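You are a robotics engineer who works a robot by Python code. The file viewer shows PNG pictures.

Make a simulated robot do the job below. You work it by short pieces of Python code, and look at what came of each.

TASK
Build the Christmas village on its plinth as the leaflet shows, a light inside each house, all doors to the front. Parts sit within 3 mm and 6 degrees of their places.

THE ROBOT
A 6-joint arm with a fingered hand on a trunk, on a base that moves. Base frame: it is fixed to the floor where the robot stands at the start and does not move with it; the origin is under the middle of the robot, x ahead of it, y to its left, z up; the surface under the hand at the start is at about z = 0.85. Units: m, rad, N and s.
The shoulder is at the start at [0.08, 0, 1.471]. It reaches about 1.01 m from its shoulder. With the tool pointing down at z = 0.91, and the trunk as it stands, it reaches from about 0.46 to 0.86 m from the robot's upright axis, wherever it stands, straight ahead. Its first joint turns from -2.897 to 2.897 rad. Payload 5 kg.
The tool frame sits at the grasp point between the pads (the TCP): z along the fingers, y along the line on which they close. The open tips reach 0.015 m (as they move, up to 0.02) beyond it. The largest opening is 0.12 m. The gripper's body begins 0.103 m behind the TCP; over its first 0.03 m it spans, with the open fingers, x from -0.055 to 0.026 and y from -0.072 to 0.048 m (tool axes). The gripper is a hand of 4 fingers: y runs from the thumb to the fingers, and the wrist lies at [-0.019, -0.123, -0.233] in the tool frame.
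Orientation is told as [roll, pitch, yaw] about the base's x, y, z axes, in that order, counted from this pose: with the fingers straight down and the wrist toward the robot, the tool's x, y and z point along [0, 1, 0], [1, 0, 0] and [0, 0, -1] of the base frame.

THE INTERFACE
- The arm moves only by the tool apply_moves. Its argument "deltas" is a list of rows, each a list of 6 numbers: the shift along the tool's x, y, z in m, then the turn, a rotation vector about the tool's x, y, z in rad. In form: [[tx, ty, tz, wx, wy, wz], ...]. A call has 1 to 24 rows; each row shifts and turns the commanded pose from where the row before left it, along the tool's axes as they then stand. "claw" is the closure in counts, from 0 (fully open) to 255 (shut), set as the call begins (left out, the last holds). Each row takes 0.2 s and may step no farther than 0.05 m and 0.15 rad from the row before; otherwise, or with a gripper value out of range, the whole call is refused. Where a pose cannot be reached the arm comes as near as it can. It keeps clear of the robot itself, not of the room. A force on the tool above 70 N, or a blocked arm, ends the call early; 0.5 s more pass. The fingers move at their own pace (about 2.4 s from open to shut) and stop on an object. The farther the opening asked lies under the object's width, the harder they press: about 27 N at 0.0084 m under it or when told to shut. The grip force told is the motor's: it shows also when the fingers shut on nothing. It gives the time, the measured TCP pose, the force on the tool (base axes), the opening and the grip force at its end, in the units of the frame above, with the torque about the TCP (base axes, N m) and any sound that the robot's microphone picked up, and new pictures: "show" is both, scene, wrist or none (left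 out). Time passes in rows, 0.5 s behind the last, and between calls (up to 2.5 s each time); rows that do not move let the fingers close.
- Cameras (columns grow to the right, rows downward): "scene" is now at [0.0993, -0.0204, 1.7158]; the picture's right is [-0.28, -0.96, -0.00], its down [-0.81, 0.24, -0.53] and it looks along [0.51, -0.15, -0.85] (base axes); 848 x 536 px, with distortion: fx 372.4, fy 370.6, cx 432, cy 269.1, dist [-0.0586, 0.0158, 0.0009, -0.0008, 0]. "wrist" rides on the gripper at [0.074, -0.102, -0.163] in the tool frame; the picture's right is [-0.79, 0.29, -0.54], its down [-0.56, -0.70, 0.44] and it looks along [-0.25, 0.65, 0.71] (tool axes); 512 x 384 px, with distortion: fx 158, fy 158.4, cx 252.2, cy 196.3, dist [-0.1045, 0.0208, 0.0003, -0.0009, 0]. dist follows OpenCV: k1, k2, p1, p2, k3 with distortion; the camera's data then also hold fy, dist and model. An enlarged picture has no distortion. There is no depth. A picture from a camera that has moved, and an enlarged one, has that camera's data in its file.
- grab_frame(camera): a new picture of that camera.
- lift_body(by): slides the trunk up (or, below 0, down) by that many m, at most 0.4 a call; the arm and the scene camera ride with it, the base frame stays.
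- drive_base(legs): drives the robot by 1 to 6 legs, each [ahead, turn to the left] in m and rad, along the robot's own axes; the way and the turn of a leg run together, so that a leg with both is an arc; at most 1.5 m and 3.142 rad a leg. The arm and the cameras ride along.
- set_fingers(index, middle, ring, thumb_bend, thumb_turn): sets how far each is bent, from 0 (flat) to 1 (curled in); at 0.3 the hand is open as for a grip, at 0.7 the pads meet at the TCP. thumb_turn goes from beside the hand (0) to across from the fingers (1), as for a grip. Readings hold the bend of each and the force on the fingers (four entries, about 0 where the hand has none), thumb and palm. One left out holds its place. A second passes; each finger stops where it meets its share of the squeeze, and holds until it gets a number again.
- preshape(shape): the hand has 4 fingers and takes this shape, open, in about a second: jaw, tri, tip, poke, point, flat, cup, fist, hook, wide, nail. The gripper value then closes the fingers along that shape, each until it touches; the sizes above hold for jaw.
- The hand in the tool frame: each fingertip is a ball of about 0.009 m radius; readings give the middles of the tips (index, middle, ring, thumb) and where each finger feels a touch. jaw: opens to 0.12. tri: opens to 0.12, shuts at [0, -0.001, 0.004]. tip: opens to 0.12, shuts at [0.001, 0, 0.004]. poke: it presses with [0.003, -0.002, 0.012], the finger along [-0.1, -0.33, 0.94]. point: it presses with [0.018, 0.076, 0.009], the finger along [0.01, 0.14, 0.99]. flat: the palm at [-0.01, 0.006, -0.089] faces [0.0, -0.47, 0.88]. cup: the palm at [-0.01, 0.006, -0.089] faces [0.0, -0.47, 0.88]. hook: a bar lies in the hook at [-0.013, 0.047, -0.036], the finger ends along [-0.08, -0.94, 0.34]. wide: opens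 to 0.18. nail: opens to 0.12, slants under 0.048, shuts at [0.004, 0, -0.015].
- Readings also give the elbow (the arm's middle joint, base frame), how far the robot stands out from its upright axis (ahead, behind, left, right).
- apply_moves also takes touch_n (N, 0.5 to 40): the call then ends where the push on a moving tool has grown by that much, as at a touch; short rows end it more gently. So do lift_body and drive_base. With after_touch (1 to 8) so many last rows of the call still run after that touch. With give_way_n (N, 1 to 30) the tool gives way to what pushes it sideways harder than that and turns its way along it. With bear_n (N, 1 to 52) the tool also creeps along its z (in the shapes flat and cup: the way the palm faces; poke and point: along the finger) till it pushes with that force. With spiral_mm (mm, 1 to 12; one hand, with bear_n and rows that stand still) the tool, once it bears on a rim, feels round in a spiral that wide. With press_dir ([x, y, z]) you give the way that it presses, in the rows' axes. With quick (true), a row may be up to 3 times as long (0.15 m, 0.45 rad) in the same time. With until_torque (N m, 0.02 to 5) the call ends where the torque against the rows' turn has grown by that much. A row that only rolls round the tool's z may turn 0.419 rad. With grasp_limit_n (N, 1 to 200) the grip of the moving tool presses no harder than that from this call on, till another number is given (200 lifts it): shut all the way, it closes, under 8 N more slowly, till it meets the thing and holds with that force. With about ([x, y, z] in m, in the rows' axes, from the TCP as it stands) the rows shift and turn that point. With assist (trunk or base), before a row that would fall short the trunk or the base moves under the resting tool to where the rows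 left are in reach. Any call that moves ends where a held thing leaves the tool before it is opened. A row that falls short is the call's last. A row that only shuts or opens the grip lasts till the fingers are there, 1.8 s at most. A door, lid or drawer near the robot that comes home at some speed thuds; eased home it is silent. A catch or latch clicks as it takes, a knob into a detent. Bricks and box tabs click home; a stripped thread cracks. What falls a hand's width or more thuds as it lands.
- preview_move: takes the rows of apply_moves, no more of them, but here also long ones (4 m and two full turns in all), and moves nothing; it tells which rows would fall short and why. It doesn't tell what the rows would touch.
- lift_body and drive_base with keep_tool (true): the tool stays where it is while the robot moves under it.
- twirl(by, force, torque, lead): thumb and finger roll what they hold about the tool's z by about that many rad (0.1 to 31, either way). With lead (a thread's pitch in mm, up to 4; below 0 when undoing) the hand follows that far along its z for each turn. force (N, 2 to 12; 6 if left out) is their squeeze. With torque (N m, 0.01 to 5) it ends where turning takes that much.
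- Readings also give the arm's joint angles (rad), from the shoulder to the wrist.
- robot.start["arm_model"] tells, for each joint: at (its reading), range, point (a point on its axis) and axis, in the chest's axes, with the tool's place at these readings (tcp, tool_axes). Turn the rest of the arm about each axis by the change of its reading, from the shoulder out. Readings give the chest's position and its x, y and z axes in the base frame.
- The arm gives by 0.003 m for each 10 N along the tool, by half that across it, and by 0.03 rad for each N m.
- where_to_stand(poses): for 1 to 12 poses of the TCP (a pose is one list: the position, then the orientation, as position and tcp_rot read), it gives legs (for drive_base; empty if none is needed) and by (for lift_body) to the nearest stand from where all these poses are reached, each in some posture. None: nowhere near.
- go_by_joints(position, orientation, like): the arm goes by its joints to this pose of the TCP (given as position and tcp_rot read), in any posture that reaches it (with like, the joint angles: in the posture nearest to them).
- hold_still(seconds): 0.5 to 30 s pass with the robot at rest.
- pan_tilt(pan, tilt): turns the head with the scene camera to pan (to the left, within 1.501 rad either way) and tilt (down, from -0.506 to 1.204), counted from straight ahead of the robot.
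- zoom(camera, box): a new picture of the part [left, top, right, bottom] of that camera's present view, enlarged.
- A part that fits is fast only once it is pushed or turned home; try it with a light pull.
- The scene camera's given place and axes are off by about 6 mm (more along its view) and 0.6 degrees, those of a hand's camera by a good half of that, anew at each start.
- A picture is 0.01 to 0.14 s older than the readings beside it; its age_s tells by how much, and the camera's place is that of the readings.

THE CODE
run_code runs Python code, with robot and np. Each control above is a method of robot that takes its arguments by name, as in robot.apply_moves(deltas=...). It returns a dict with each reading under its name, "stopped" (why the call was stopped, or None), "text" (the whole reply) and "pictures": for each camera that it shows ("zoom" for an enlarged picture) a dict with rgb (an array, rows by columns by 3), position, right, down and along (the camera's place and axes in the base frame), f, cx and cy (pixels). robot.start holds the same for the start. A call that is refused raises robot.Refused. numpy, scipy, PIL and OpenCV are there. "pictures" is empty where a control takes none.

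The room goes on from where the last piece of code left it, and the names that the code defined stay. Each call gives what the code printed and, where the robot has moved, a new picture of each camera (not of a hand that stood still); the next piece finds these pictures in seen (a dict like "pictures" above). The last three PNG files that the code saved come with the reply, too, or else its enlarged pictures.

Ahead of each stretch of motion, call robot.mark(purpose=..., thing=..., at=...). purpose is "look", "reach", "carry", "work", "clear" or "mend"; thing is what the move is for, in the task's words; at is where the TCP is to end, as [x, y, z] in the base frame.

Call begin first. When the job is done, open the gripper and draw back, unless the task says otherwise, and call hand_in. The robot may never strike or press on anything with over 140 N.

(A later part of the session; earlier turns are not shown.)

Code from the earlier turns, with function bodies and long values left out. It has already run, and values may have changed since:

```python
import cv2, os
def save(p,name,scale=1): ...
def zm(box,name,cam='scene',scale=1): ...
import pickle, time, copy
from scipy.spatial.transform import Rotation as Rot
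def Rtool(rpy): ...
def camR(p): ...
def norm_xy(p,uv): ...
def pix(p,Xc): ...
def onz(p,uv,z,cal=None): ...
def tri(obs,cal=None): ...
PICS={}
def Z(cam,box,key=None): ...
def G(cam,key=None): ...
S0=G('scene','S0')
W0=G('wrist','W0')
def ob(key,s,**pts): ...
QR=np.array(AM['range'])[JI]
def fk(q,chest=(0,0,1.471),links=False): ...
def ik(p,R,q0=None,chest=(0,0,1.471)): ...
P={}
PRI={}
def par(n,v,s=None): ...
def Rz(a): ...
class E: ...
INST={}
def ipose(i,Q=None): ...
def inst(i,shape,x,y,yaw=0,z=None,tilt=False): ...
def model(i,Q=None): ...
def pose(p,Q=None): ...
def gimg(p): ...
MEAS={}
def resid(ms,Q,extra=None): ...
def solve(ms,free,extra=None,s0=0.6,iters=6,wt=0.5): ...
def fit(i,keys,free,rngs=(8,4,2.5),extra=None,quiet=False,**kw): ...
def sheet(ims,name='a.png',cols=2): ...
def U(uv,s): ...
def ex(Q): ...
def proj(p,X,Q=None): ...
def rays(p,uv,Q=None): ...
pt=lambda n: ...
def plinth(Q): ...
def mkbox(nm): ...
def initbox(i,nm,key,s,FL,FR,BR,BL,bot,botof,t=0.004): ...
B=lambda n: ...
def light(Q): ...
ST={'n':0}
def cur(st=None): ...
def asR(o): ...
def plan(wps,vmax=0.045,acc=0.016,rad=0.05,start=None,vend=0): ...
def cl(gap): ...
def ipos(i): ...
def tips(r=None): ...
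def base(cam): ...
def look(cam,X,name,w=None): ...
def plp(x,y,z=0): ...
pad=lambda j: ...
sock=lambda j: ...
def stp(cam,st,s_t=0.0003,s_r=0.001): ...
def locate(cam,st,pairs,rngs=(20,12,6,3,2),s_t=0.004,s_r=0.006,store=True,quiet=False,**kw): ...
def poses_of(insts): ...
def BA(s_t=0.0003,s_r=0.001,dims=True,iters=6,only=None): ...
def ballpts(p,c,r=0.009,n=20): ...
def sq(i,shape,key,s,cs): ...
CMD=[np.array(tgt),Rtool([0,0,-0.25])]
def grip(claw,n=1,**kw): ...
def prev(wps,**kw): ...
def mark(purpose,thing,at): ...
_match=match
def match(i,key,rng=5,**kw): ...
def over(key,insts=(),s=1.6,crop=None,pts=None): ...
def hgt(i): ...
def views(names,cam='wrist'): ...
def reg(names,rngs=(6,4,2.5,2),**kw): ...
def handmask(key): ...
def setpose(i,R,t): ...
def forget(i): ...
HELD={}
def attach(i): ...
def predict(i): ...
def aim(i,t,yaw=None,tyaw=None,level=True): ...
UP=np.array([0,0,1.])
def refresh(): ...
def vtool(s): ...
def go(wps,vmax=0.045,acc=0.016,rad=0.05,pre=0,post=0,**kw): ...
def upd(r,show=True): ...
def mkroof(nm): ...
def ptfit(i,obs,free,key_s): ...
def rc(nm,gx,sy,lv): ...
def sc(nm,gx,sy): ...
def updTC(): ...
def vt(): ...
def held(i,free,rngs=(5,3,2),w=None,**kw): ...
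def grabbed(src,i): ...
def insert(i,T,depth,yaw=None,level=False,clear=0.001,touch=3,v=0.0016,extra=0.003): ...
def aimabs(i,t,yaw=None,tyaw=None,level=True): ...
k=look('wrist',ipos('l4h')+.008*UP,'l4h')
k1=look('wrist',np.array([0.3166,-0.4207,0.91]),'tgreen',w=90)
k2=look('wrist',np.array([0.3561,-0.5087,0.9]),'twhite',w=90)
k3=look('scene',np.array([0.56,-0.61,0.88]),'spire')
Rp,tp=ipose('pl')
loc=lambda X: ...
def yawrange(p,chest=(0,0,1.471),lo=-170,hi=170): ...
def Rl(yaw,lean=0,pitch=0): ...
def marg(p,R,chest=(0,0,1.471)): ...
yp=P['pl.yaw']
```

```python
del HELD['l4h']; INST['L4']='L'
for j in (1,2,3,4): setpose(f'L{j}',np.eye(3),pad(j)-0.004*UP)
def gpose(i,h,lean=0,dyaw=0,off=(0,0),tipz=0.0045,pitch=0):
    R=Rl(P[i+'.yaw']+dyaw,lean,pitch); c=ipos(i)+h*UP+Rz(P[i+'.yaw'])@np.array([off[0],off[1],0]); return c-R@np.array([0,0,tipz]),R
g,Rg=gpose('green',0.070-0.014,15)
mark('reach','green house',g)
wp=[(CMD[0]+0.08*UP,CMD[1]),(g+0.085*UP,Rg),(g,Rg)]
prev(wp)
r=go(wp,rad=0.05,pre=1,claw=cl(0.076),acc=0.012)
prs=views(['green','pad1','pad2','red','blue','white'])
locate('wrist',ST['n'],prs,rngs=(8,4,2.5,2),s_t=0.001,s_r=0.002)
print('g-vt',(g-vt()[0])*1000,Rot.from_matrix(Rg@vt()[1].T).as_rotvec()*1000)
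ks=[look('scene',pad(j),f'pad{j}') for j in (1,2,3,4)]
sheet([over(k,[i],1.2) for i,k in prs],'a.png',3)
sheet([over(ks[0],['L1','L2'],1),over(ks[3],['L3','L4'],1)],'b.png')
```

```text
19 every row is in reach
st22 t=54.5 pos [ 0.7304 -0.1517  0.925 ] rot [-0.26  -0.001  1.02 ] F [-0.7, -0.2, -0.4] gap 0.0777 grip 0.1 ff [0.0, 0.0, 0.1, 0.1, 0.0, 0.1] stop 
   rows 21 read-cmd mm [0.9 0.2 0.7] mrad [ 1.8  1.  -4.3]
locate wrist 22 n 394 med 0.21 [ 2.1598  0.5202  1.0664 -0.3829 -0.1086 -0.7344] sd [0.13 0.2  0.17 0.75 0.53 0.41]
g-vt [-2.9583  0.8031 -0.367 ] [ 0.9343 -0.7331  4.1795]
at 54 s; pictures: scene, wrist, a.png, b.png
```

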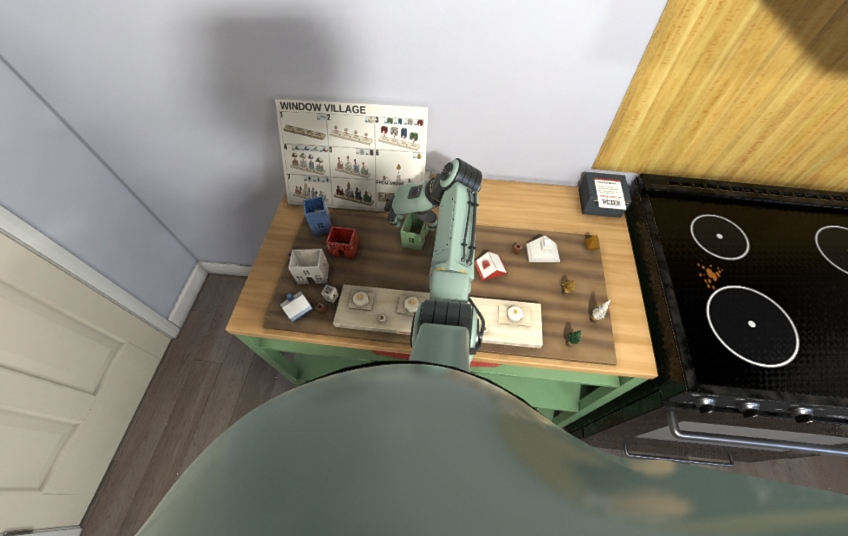

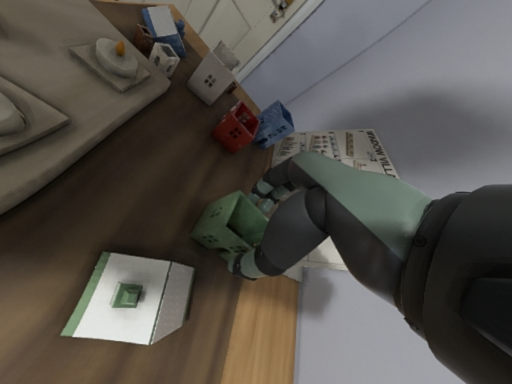

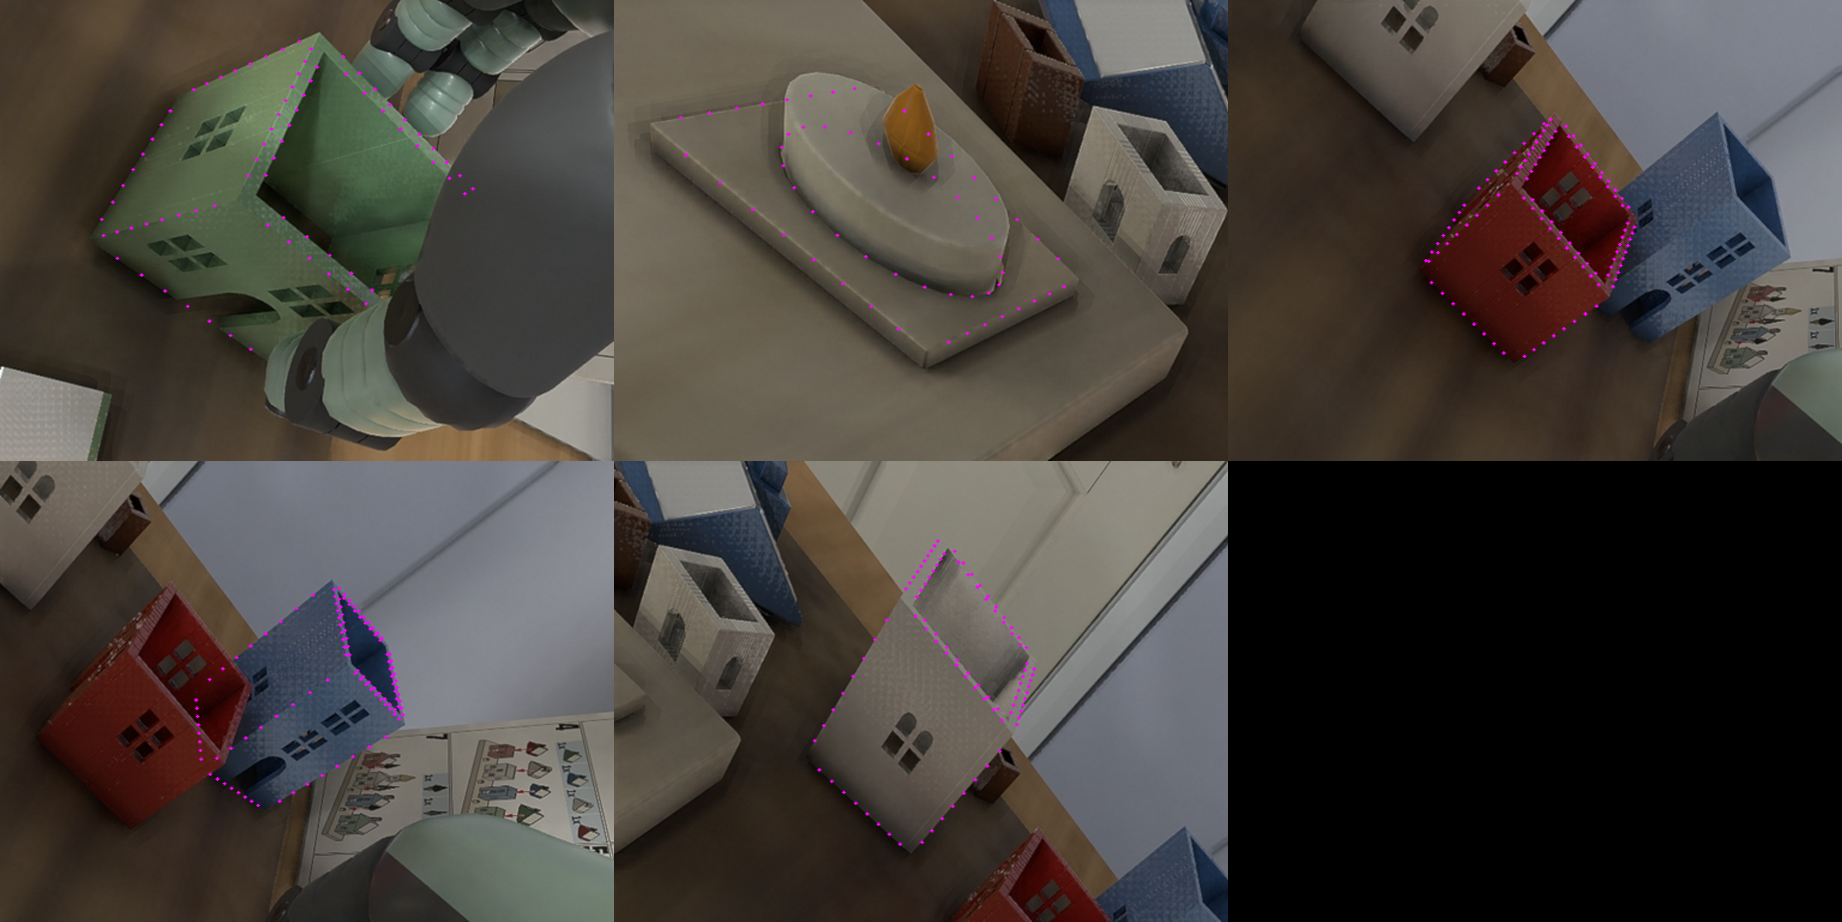

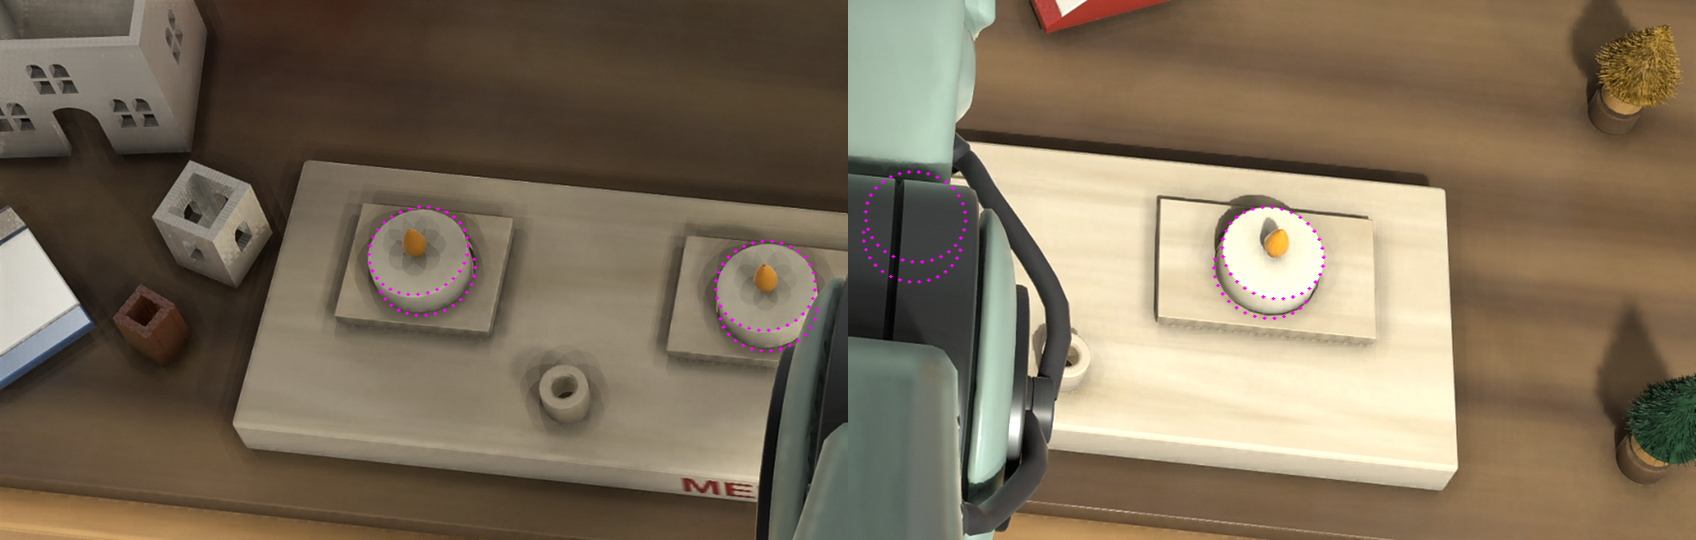

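```python
look('wrist',ipos('groof')+.015*UP,'groof',w=160); look('wrist',np.array([0.745,0.19,0.875]),'ch3',w=80)
for k in list(MEAS):
    if k[0] in('L1','L2','L3','L4'): del MEAS[k]
sd=BA(s_t=0.0005,s_r=0.0012); updTC()
print(ipos('pl'),P['pl.yaw'],P['zb'],sd['pl.x'],sd['pl.y'],sd['zb'])
g,Rg=gpose('green',0.070-0.014,15)
def closeon(g,Rg,n=4,**kw):
    p,R=vt(); d=g-p; dR=Rg@R.T; print('corr',d*1000,Rot.from_matrix(dR).as_rotvec()*1000)
    return go([(CMD[0]+d,dR@CMD[1])],claw=255,post=n,**kw)
r=closeon(g,Rg,5,grasp_limit_n=8)
prs=reg(['pad1','red','blue','white'])
k=grabbed('green','G'); par('G.rx',0,0.03);par('G.ry',0,0.03)
k2=look('scene',ipos('green'),'G')
fit('G',[k],['.x','.y','.yaw','.rx','.ry'],rngs=(8,4,2)); print((ipos('G')-ipos('green'))*1000,P['G.yaw']-P['green.yaw']); attach('G')
sheet([over(k,['G'],1.5),over(k2,['G'],1)],'a.png')
```

```text
BA med 0.20
scene [-0.9215  0.468  11.1628 -0.7622 -4.2122  4.0332] [0.5 0.9 1.5 0.5 0.5 0.5]
wrist [-2.0394  2.0209  1.0214  0.3205  4.3138  0.9564] [1.  0.7 1.2 0.5 0.4 0.5]
  scene 0 [-0.04  0.02 -0.04  0.02  0.02  0.01]
  scene 2 [ 0.04 -0.02  0.05 -0.02 -0.02 -0.  ]
  wrist 0 [-0.34  0.39  0.52  2.16 -0.55 -0.12]
  wrist 2 [-0.41 -0.03 -0.34  0.09  0.3   1.44]
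  wrist 4 [-1.18 -0.29  0.48  0.77  0.4  -1.13]
  wrist 5 [-0.22 -0.34 -0.69  0.86 -0.45  0.75]
  wrist 6 [-0.01  0.35 -0.1  -0.8   0.15 -0.4 ]
  wrist 7 [-0.06  0.35 -0.08 -0.74  0.36 -0.4 ]
  wrist 8 [ 0.49  0.03  0.22 -0.26  0.68  0.8 ]
  wrist 9 [-0.51  0.65 -0.2  -0.71 -0.66  0.36]
  wrist 10 [ 0.55 -0.11  0.03  0.36  0.19 -0.21]
  wrist 11 [ 0.56 -0.1   0.05  0.44  0.2  -0.23]
  wrist 12 [1.05 0.05 0.13 0.18 0.25 0.22]
  wrist 13 [ 0.73  0.72  0.25 -1.24  0.43  0.95]
  wrist 14 [-0.37 -0.21  0.73 -0.5  -0.34  0.43]
  wrist 15 [-0.35 -0.25  0.6  -0.32 -0.53  0.46]
  wrist 16 [-0.64  0.09 -0.3   0.05  0.19  1.  ]
  wrist 17 [ 0.41 -0.36  0.01  0.85 -0.1  -0.92]
  wrist 18 [ 0.31 -0.1  -0.09  0.27  0.25 -0.36]
  wrist 19 [-0.72  0.26 -0.13 -0.18 -0.79 -0.52]
  wrist 20 [-0.17 -0.28 -0.8  -0.55  0.78 -2.48]
  wrist 21 [-0.15 -0.63 -0.78 -0.68 -0.68  0.67]
  wrist 22 [ 0.93 -0.09  0.54 -0.    0.32 -0.23]
[0.5601 0.0326 0.8877] -0.4006575204935358 0.8603106362729572 0.00029906626955315975 0.00027484708930710223 0.0016554939355121396
corr [-2.1384 -0.0847 -3.8091] [-0.1801 -0.3195  4.5749]
st23 t=56.1 pos [ 0.7276 -0.1516  0.923 ] rot [-0.261  0.     1.031] F [0.0, 0.0, -0.2] gap 0.051 grip 8.0 ff [3.7, 2.9, 0.0, 0.0, 6.3, 0.0] stop 
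  | mean force: [-0.17, 0.11, -0.09] | touch: [[0.0112, 0.025, 0.0049], [-0.012, 0.0259, 0.0046], -, [-0.0002, -0.0297, 0.0039]]
   rows 6 read-cmd mm [0.2 0.4 2.5] mrad [0.6 1.  2.1]
locate wrist 23 n 330 med 0.22 [-0.4101 -0.0836 -0.8584  0.3048  0.4489  0.6408] sd [0.37 0.28 0.2  0.94 0.92 0.88]
G n 65 med 0.16 .x=0.7293(0.2) .y=-0.1535(0.2) .yaw=1.0296(3.2) .rx=0.0030(2.6) .ry=-0.0017(2.5)
[-0.7359 -0.7612  0.    ] 0.004484309209946913
in tool mm [13.8 -0.8 61.2]
at 56 s; pictures: scene, wrist, a.png
```

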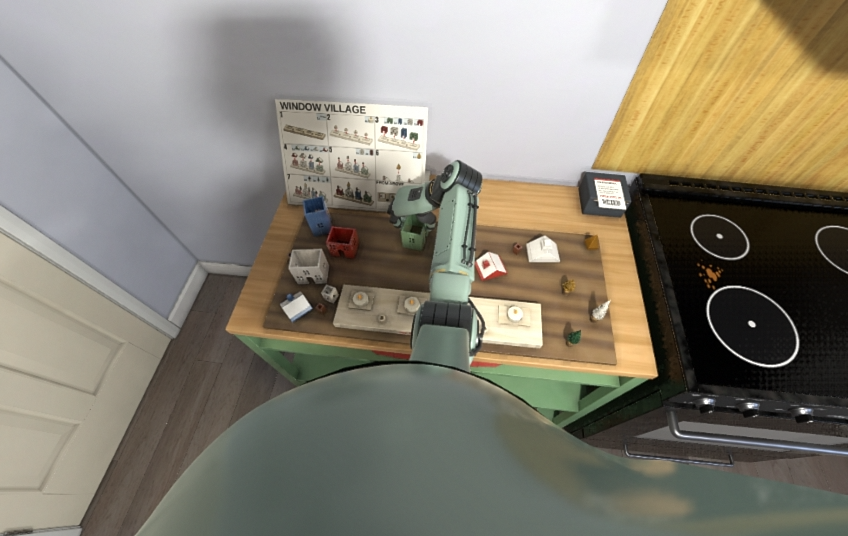

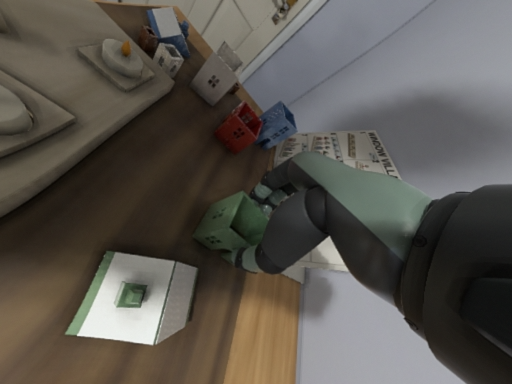

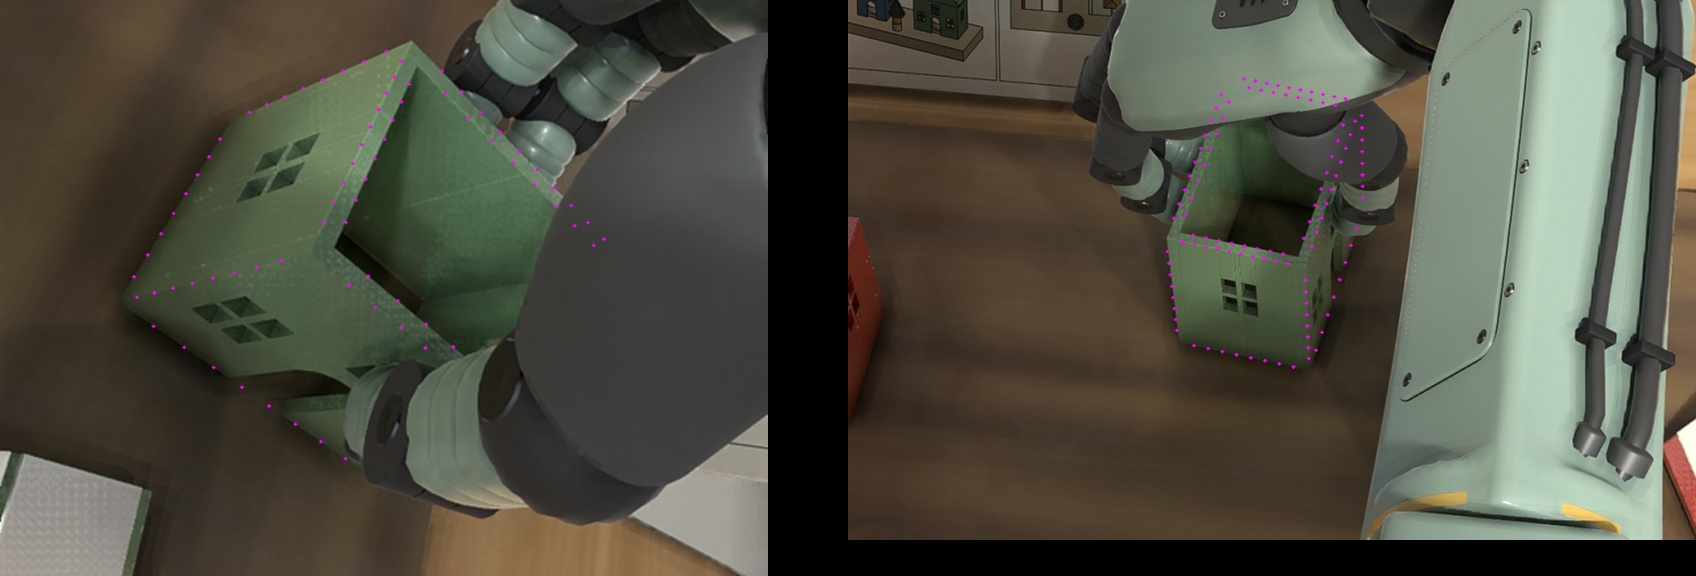

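```python
yp=P['pl.yaw']
for j in (1,2,3,4): setpose(f'L{j}',np.eye(3),pad(j)-0.004*UP)
F6=['.x','.y','.z','.yaw','.rx','.ry']
def report(i,T,yaw=None):
    Rp=Rz(P['pl.yaw']); e=(ipos(i)-T)@Rp*1000; tl=np.array([P[i+'.rx'],P[i+'.ry'],0])@Rp
    print(f'{i} err(back,left,up) mm',np.round(e,2),'yaw deg %.2f'%np.degrees(P[i+'.yaw']-(P['pl.yaw'] if yaw is None else yaw)),'tilt deg',np.round(np.degrees(tl[:2]),2))
def held(i,free=F6,rngs=(5,3,2),w=None,sz=0.0007,scene=False,st=0.02,**kw):
    predict(i); ks=[look('wrist',ipos(i)+hgt(i)/2*UP,i,w=w or (130 if INST[i][0] in 'HR' else 80))]
    if scene: ks.append(look('scene',ipos(i)+hgt(i)/2*UP,i))
    PRI[i+'.z']=(P[i+'.z'],sz);PRI[i+'.rx']=(P[i+'.rx'],st);PRI[i+'.ry']=(P[i+'.ry'],st)
    p0=ipos(i); fit(i,ks,free,rngs=rngs,**kw); forget(i); del PRI[i+'.z']; print('   moved in hand mm',np.round((ipos(i)-p0)*1000,2)); return ks[0]
p,R=aimabs('G',pad(4)+0.004*UP,yaw=yp)
mark('carry','green house',p-0.008*UP)
wp=[(CMD[0]+0.105*UP,CMD[1]),(p+0.07*UP,R),(p,R)]
prev(wp)
go(wp,vmax=0.04,acc=0.01,rad=0.035)
prs=reg(['pad2','pad3','pad4','so2','so3','ch2'])
k=held('G'); report('G',pad(4))
k2=look('scene',ipos('G')+.03*UP,'G')
sheet([over(k,['G','pl'],1.8),over(k2,['G'],1)],'a.png')
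```

```text
19 every row is in reach
st24 t=61.1 pos [ 0.4177 -0.3125  0.9515] rot [-0.261 -0.001 -0.399] F [0.1, -0.4, -1.6] gap 0.0502 grip 7.9 ff [4.4, 3.3, 0.1, 0.0, 7.9, 0.0] stop 
  | touch: [[0.0123, 0.0258, 0.0058], [-0.0108, 0.0255, 0.0044], -, [-0.0008, -0.0296, 0.003]]
   rows 23 read-cmd mm [ 1.5 -0.  -0.3] mrad [-1.3 -2.5  1.3]
locate wrist 24 n 262 med 0.25 [-1.154  -1.2222 -0.3148  0.7481  1.4399 -0.1029] sd [0.14 0.22 0.09 0.67 0.46 0.71]
G n 70 med 0.19 .x=0.4159(0.2) .y=-0.3106(0.2) .z=0.8912(0.4) .yaw=-0.4027(2.8) .rx=0.0189(2.7) .ry=-0.0058(2.6)
   moved in hand mm [ 0.03  1.48 -0.03]
G err(back,left,up) mm [1.11 3.24 3.48] yaw deg -0.12 tilt deg [1.13 0.12]
at 61 s; pictures: scene, wrist, a.png
```

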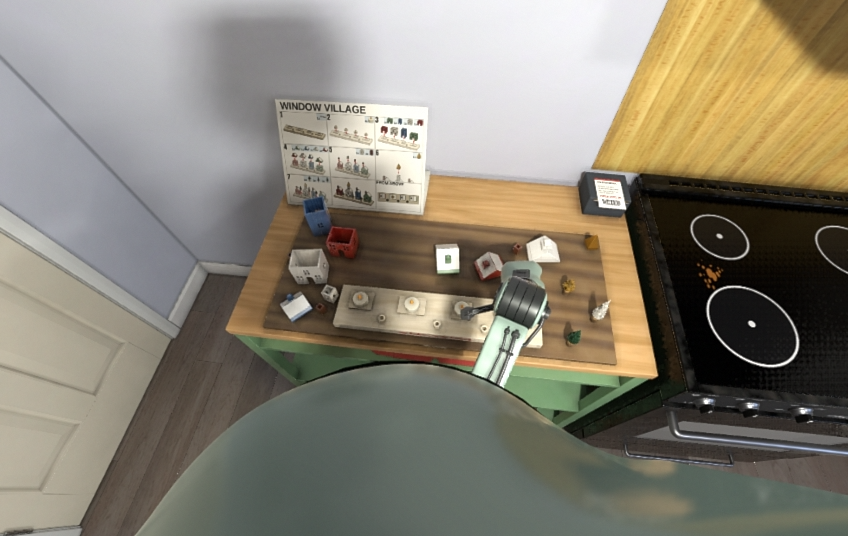

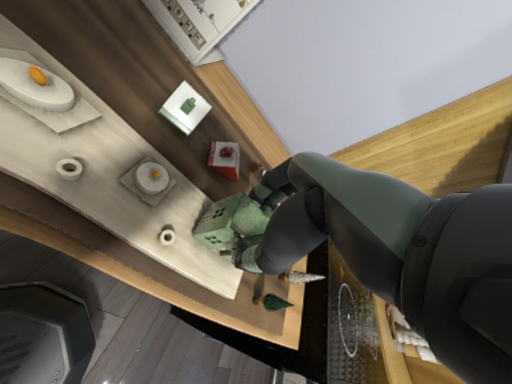

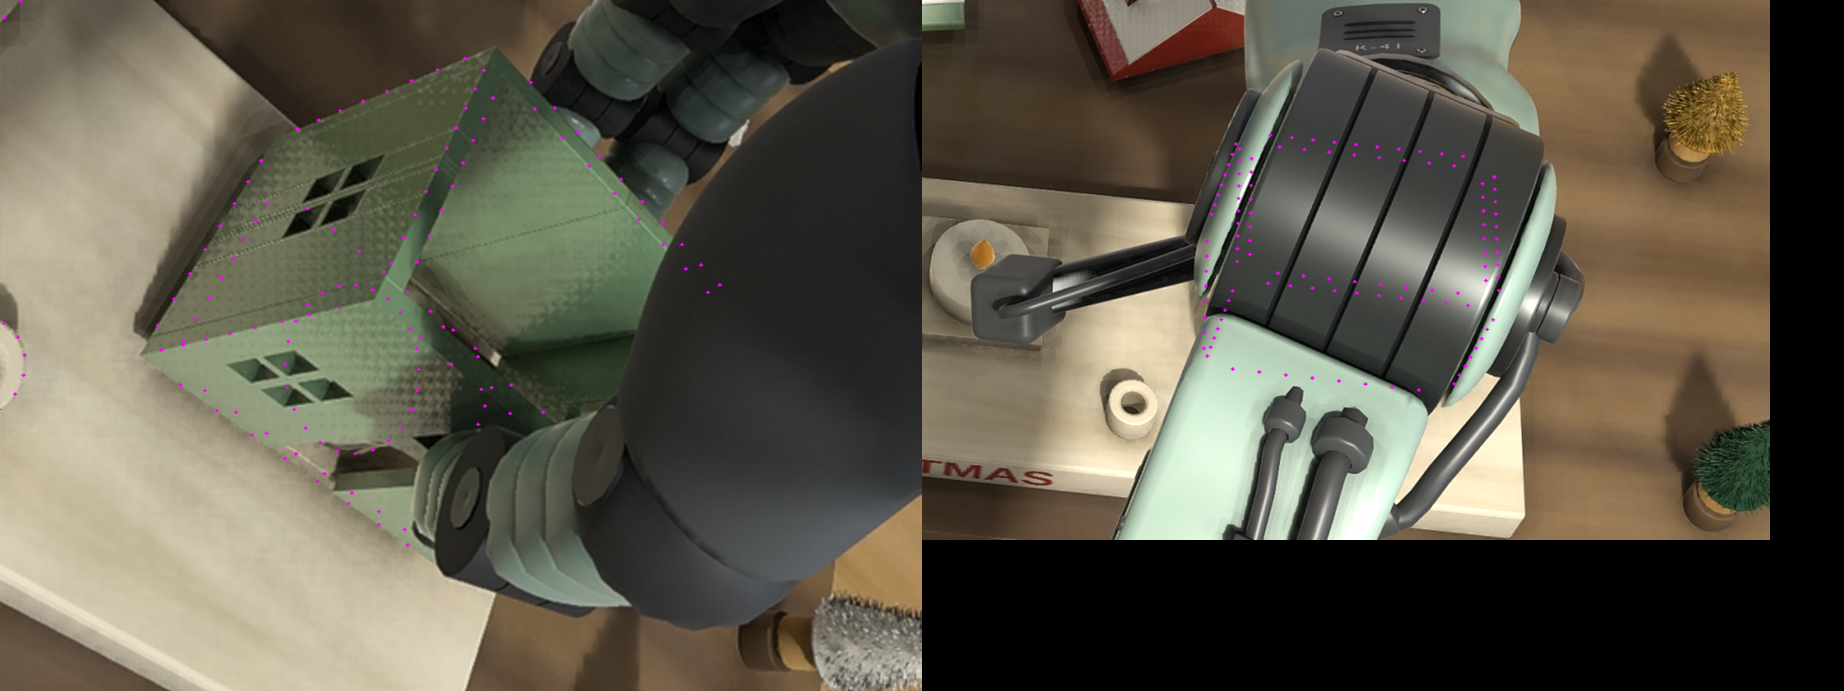

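```python
OCC={'L1','L2','L3','L4','G','red','white','blue','tower','ch1','ch2'}
def obb(i):
    s=INST[i]
    if s=='L': return np.array([-.018,-.018,0]),np.array([.018,.018,.017])
    if s[0]=='R': return np.array([-.029,-P[s+'.W']/2,0]),np.array([.029,P[s+'.W']/2,P[s+'.h']*.8])
    if s+'.dx' in P: return np.array([-P[s+'.dx']/2,-P[s+'.dy']/2,0]),np.array([P[s+'.dx']/2,P[s+'.dy']/2,P[s+'.h']])
    return np.array([-.015,-.015,0]),np.array([.015,.015,P.get(s+'.h',.04)])
def occmask(key,me):
    p=PICS[key]; o,_=pose(p); hm=handmask(key) if p['cam']=='wrist' else None
    def m(uv,X):
        ok=hm(uv,X) if hm else np.ones(len(X),bool)
        for j in OCC:
            if j==me: continue
            lo,hi=obb(j); R,t=ipose(j); a=(o-t)@R; d=(X-o)@R; d=np.where(abs(d)<1e-12,1e-12,d)
            if INST[j]=='L':
                A=d[:,0]**2+d[:,1]**2;Bq=a[0]*d[:,0]+a[1]*d[:,1];C=a[0]**2+a[1]**2-.0183**2; D=Bq*Bq-A*C; s=np.sqrt(np.maximum(D,0))
                z1,z2=(0-a[2])/d[:,2],(.0175-a[2])/d[:,2]
                t0=np.maximum((-Bq-s)/A,np.minimum(z1,z2)); t1=np.minimum((-Bq+s)/A,np.maximum(z1,z2)); hit=(D>0)&(t0<t1)&(t0<.995)
            else:
                u=(lo-.0004-a)/d; v=(hi+.0004-a)/d; t0=np.minimum(u,v).max(1); t1=np.maximum(u,v).min(1); hit=(t0<t1)&(t0<.99)&(t1>0)
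            ok&=~hit
        return ok
    return m
def match(i,key,rng=5,**kw):
    if 'mask' not in kw: kw['mask']=occmask(key,i)
    return _match(i,key,rng,**kw)
def over(key,insts=(),s=1.6,crop=None,pts=None):
    p=PICS[key]; im=cv2.resize(p['rgb'],None,fx=s,fy=s,interpolation=cv2.INTER_CUBIC)
    f=lambda uv:tuple(int(round(((c+.5)*s-.5)*8)) for c in uv)
    for i in insts:
        M=model(i); o,R=pose(p); v=o-M['p']; vis=(((M['n1']*v).sum(1)>0)|((M['n2']*v).sum(1)>0))&(((M['p']-o)@R)[:,2]>0.03)&occmask(key,i)(None,M['p'])
        if not vis.any(): continue
        for a in proj(p,M['p'][vis]):
            if abs(a).max()<5000: cv2.circle(im,f(a),9,(255,0,255),-1,cv2.LINE_AA,3)
    if pts is not None:
        for a in proj(p,pts):
            if abs(a).max()<5000: cv2.circle(im,f(a),14,(0,255,255),-1,cv2.LINE_AA,3)
    if crop: im=im[crop[1]:crop[3],crop[0]:crop[2]]
    return im
def reg(names,rngs=(6,4,2.5,2),**kw):
    for h in HELD: predict(h)
    pairs=views(names); st=ST['n']
    for k in list(MEAS):
        if PICS[k[1]]['st']==st and PICS[k[1]]['cam']=='wrist': del MEAS[k]
    locate('wrist',st,pairs,rngs=rngs,s_t=0.001,s_r=0.002,**kw)
    for h in HELD: predict(h)
    return pairs
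attach('G')
prs=reg(['pad2','pad3','so2','so3','ch2']); k=held('G'); report('G',pad(4)); attach('G')
p,R=aim('G',pad(4)+0.0015*UP,yaw=yp)
go([(p,R)],vmax=0.002,acc=0.002)
prs=reg(['pad2','pad3','so2','so3','ch2']); k=held('G'); report('G',pad(4))
sheet([over(k,['G','pl'],1.8),over(prs[1][1],['pl'],1.8)],'a.png')
```

```text
in tool mm [16.5 -2.4 58. ]
locate wrist 24 n 217 med 0.25 [-1.0855 -1.2435 -0.4581  0.8663  1.4634 -0.26  ] sd [0.16 0.24 0.1  0.71 0.46 0.84]
G n 71 med 0.24 .x=0.4159(0.2) .y=-0.3106(0.2) .z=0.8913(0.4) .yaw=-0.4019(2.8) .rx=0.0193(2.7) .ry=-0.0051(2.6)
   moved in hand mm [ 0.02  0.   -0.04]
G err(back,left,up) mm [1.09 3.28 3.6 ] yaw deg -0.07 tilt deg [1.13 0.16]
in tool mm [16.6 -2.4 57.9]
st25 t=62.3 pos [ 0.4146 -0.3137  0.9484] rot [-0.276 -0.005 -0.397] F [-0.2, 0.4, -2.1] gap 0.0502 grip 8.6 ff [4.4, 3.4, 0.0, 0.0, 7.9, 0.0] stop 
  | touch: [[0.0119, 0.0262, 0.0052], [-0.0105, 0.0262, 0.0041], -, [0.0001, -0.0298, 0.0029]]
   rows 5 read-cmd mm [ 0.3  0.2 -1.3] mrad [ 2.7 -5.5  2.2]
locate wrist 25 n 143 med 0.41 [ 0.0714 -0.4647 -0.1431 -1.6313  0.8393  0.9703] sd [0.23 0.29 0.15 0.9  0.58 1.03]
G n 68 med 0.18 .x=0.4109(0.2) .y=-0.3152(0.3) .z=0.8878(0.4) .yaw=-0.4075(2.9) .rx=0.0009(2.7) .ry=0.0022(2.9)
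   moved in hand mm [-0.25  0.17  0.11]
G err(back,left,up) mm [-1.73 -2.87  0.15] yaw deg -0.39 tilt deg [-0.    0.14]
at 62 s; pictures: scene, wrist, a.png
```

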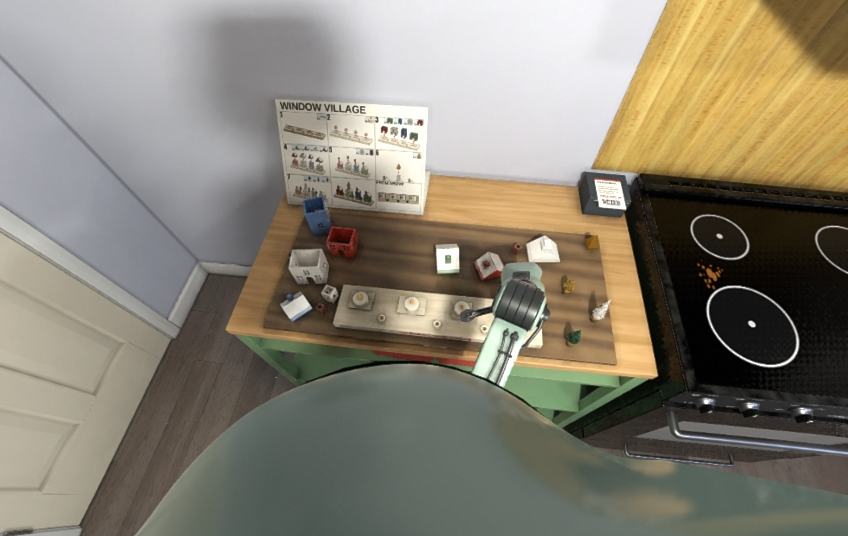

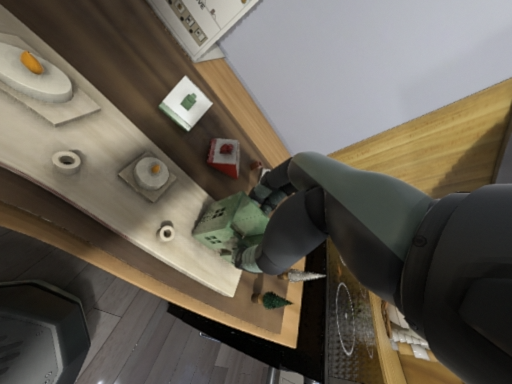

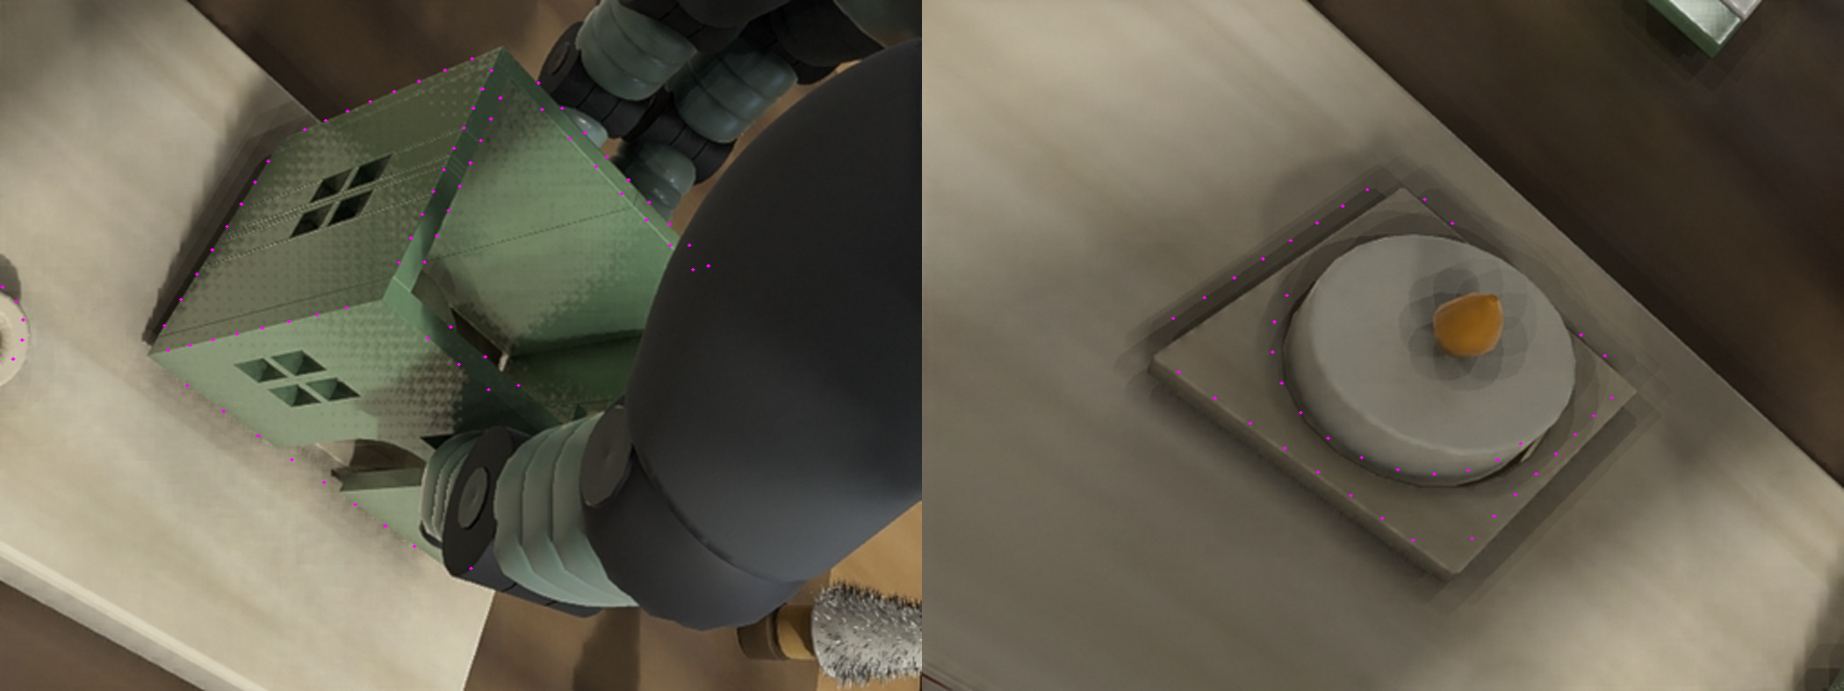

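```python
def score(pairs,**kw):
    ms=[m for m in (match(i,k,2,thr=3,**kw) for i,k in pairs if k) if m]
    if not ms: return 0
    r=np.concatenate(resid(ms,P)); return float(np.exp(-.5*(r/.45)**2).sum())
def reg(names,span=0.002,show=True,**kw):
    for h in HELD: predict(h)
    pairs=views(names); st=ST['n']
    for k in list(MEAS):
        if PICS[k[1]]['st']==st and PICS[k[1]]['cam']=='wrist': del MEAS[k]
    ks=stp('wrist',st); res=[]
    for dx,dy in [(0,0),(1,0),(-1,0),(0,1),(0,-1),(1,1),(-1,-1),(1,-1),(-1,1)]:
        for k in ks: P[k]=0.
        P[ks[0]]=dx*span*.75; P[ks[1]]=dy*span*.75
        locate('wrist',st,pairs,rngs=(6,4,2.5),s_t=0.0015,s_r=0.003,store=False,quiet=True,**kw)
        res.append((score(pairs,**kw),[P[k] for k in ks]))
    res.sort(key=lambda a:-a[0]); P.update(zip(ks,res[0][1])); print('scores',[int(a[0]) for a in res],end=' ')
    locate('wrist',st,pairs,rngs=(2.5,2),s_t=0.0015,s_r=0.003,**kw)
    for h in HELD: predict(h)
    return pairs
t0=time.time()
prs=reg(['pad2','pad3','so2','so3','ch2']); k=held('G'); report('G',pad(4)); print(time.time()-t0)
sheet([over(k,['G','pl'],1.4)]+[over(q[1],[q[0]],1.4) for q in prs[:3]],'a.png')
```

```text
scores [151, 138, 94, 92, 62, 58, 53, 46, 46] locate wrist 25 n 216 med 0.26 [ 0.028  -2.0057 -1.3843  1.2254 -1.27    0.161 ] sd [0.16 0.26 0.1  0.76 0.47 0.92]
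G n 70 med 0.21 .x=0.4126(0.2) .y=-0.3136(0.3) .z=0.8886(0.4) .yaw=-0.4019(2.9) .rx=0.0023(2.7) .ry=0.0004(2.7)
   moved in hand mm [ 0.01 -0.05 -0.09]
G err(back,left,up) mm [-0.78 -0.72  0.89] yaw deg -0.07 tilt deg [0.11 0.07]
6.184688329696655
at 62 s; pictures: a.png
```

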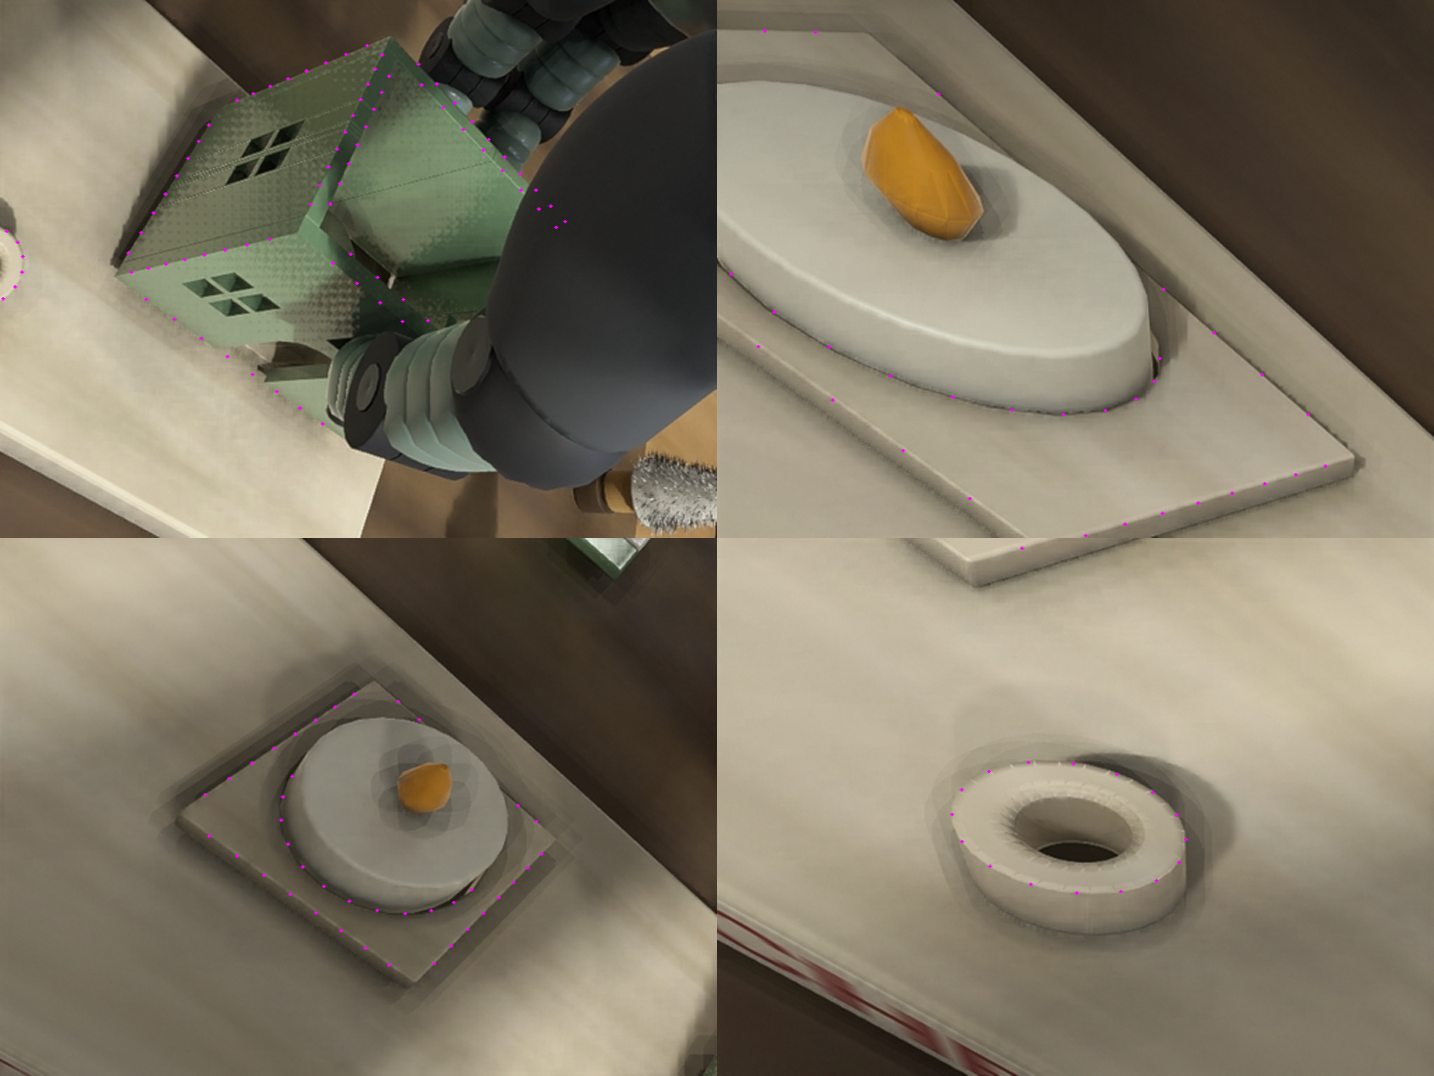

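```python
attach('G')
r=insert('G',pad(4),0.004,clear=0.0007,yaw=yp)
prs=reg(['pad2','pad3','so2','so3','ch2']); k=held('G'); report('G',pad(4))
sheet([over(k,['G','pl'],1.8)],'a.png')
```

```text
in tool mm [15.7 -2.2 57.7]
st26 t=64.5 pos [ 0.4156 -0.3125  0.9426] rot [-0.276 -0.005 -0.399] F [-0.1, -0.3, -1.0] gap 0.0502 grip 8.4 ff [4.2, 3.8, 0.1, 0.0, 7.7, 0.1] stop stopped in row 7: the force on the tool changed by as much as was asked
  | touch: [[0.0125, 0.0248, 0.0047], [-0.0113, 0.0268, 0.0041], -, [0.0004, -0.0305, 0.0026]]
   rows 7 read-cmd mm [0.3 1.  0. ] mrad [ 2.7 -5.5 -1.1]
scores [149, 149, 149, 139, 114, 107, 53, 40, 20] locate wrist 26 n 209 med 0.24 [-0.8547 -0.0046 -0.5138  0.2229 -0.866  -0.7793] sd [0.17 0.27 0.1  0.8  0.51 0.98]
G n 70 med 0.14 .x=0.4135(0.2) .y=-0.3132(0.3) .z=0.8826(0.4) .yaw=-0.3891(2.8) .rx=0.0026(2.7) .ry=0.0001(2.6)
   moved in hand mm [-0.25 -0.47  0.02]
G err(back,left,up) mm [-0.13 -0.09 -5.12] yaw deg 0.66 tilt deg [0.13 0.06]
at 64 s; pictures: scene, wrist, a.png
```

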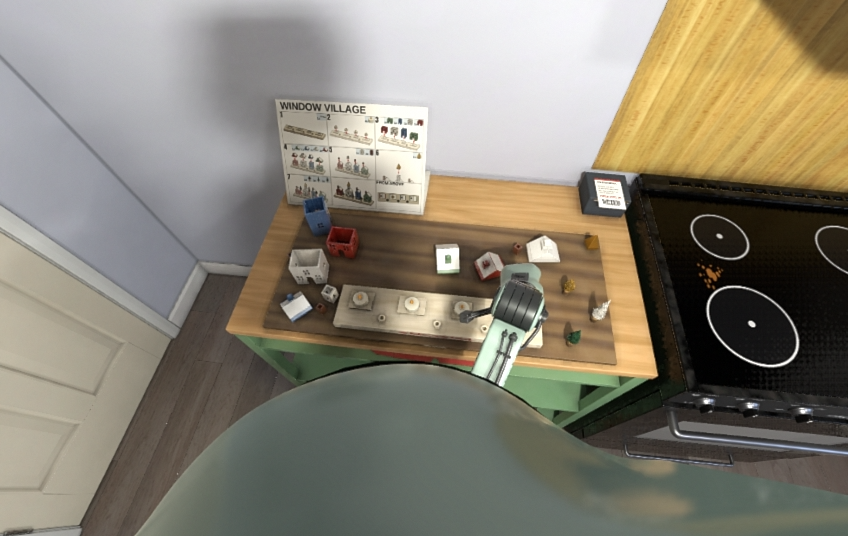

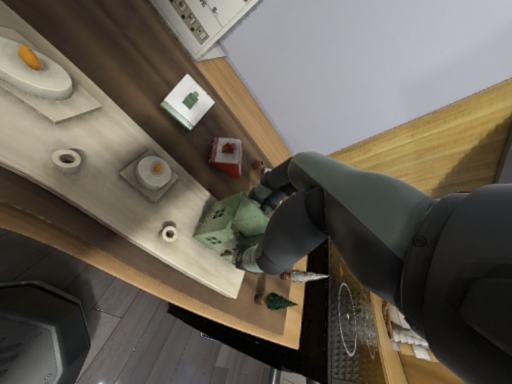

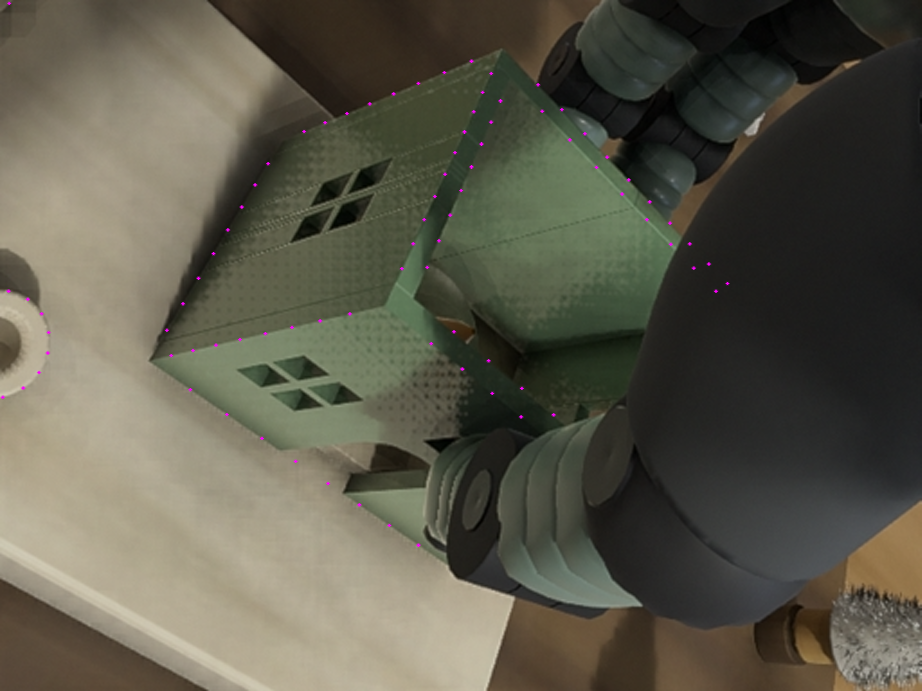

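```python
del HELD['G']
g,Rg=gpose('blue',0.096-0.017,27)
mark('reach','blue house',g)
wp=[(CMD[0]+0.08*UP,CMD[1]),(g+0.08*UP,Rg),(g,Rg)]
prev(wp,acc=0.014,vmax=0.047,rad=0.045)
print(marg(g,Rg))
```

```text
Traceback (most recent call last):
  File "code45", line 6, in <module>
    prev(wp,acc=0.014,vmax=0.047,rad=0.045)
    ~~~~^^^^^^^^^^^^^^^^^^^^^^^^^^^^^^^^^^^
  File "code18", line 14, in prev
    rows,_=plan(wps,start=tuple(CMD),**kw); print(len(rows),robot.preview_move(deltas=rows)['text'].split('\n')[0])
                                                            ~~~~~~~~~~~~~~~~~~^^^^^^^^^^^^^
Refused: the rows must be a list of 1 to 24 entries
at 64 s; pictures: none, as the robot has not moved
```

```python
def plan(wps,vmax=0.045,acc=0.016,rad=0.05,start=None,vend=0):
    p0,Rs=start or cur(); W=[np.r_[p0,0,0,0]]
    for p,o in wps: W.append(np.r_[p,Rot.from_matrix(asR(o)@Rs.T).as_rotvec()*0.335])
    nm=lambda d:np.maximum(np.linalg.norm(d[...,:3],axis=-1),np.linalg.norm(d[...,3:],axis=-1))
    W=np.array(W); D=[W[0]]
    for i in range(1,len(W)-1):
        a,b,c=W[i-1],W[i],W[i+1]; la,lc=nm(b-a),nm(c-b); rd=rad[i-1] if np.ndim(rad) else rad
        ra=min(rd,la*(0.6 if i==1 else .5)); rc=min(rd,lc*(0.6 if i==len(W)-2 else .5))
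        A=b+(a-b)*ra/max(la,1e-9);C=b+(c-b)*rc/max(lc,1e-9)
        for t in np.linspace(0,1,15): D.append((1-t)**2*A+2*t*(1-t)*b+t*t*C)
    D.append(W[-1]); D=np.array(D); s=np.r_[0,np.cumsum(nm(np.diff(D,axis=0)))]; Ls=s[-1]
    n=1
    while True:
        v=np.minimum(np.minimum((np.arange(n)+.6)*acc,(np.arange(n)[::-1]+.5)*acc+vend),vmax)
        if v.sum()>=Ls: break
        n+=1
    ss=np.cumsum(v)*Ls/v.sum(); Q=np.array([np.interp(ss,s,D[:,j]) for j in range(6)]).T
    rows=[];pp,Rp=p0,Rs; poses=[]
    for q in Q:
        R=Rot.from_rotvec(q[3:]/0.335).as_matrix()@Rs
        rows.append([float(x) for x in np.r_[Rp.T@(q[:3]-pp),Rot.from_matrix(Rp.T@R).as_rotvec()]]); pp,Rp=q[:3],R; poses.append((pp,R))
    return rows,poses
def prev(wps,**kw):
    rows,_=plan(wps,start=tuple(CMD),**kw); t=robot.preview_move(deltas=rows)['text']; print(len(rows),t.split('\nfingertips')[0]); return t.startswith('every row')
assert prev(wp,acc=0.012,vmax=0.047,rad=0.045)
r=go(wp,rad=0.045,pre=1,claw=cl(0.076),acc=0.012,vmax=0.047)
OCC|={'G'}
prs=reg(['blue','red','white','tower','ch1'])
print('g-vt',(g-vt()[0])*1000,Rot.from_matrix(Rg@vt()[1].T).as_rotvec()*1000)
kc=look('wrist',np.array([0.745,0.19,0.875]),'ch3',w=80)
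ks=look('scene',pad(4)+.03*UP,'G'); 
sheet([over(k,[i],1.2) for i,k in prs]+[over(kc,[],1.2)],'a.png',3)
sheet([over(ks,['G','pl'],1.4)],'b.png')
```

```text
21 every row is in reach
st27 t=70.5 pos [0.8405 0.0982 0.9438] rot [-0.47   0.003  1.563] F [-1.0, 0.1, -0.1] gap 0.0748 grip 0.1 ff [0.0, 0.1, 0.0, 0.0, 0.0, 0.0] stop 
   rows 22 read-cmd mm [-0.   0.5  0.5] mrad [-3.   1.3  1.4]
scores [229, 228, 227, 169, 159, 94, 64, 40, 30] locate wrist 27 n 345 med 0.27 [-0.4868  0.1993 -0.6565 -0.5462 -1.0949  0.1013] sd [0.1  0.12 0.08 0.54 0.6  0.43]
g-vt [-0.1719 -0.4532  0.0636] [ 1.6639 -2.6231 -1.6131]
at 71 s; pictures: scene, wrist, a.png, b.png
```

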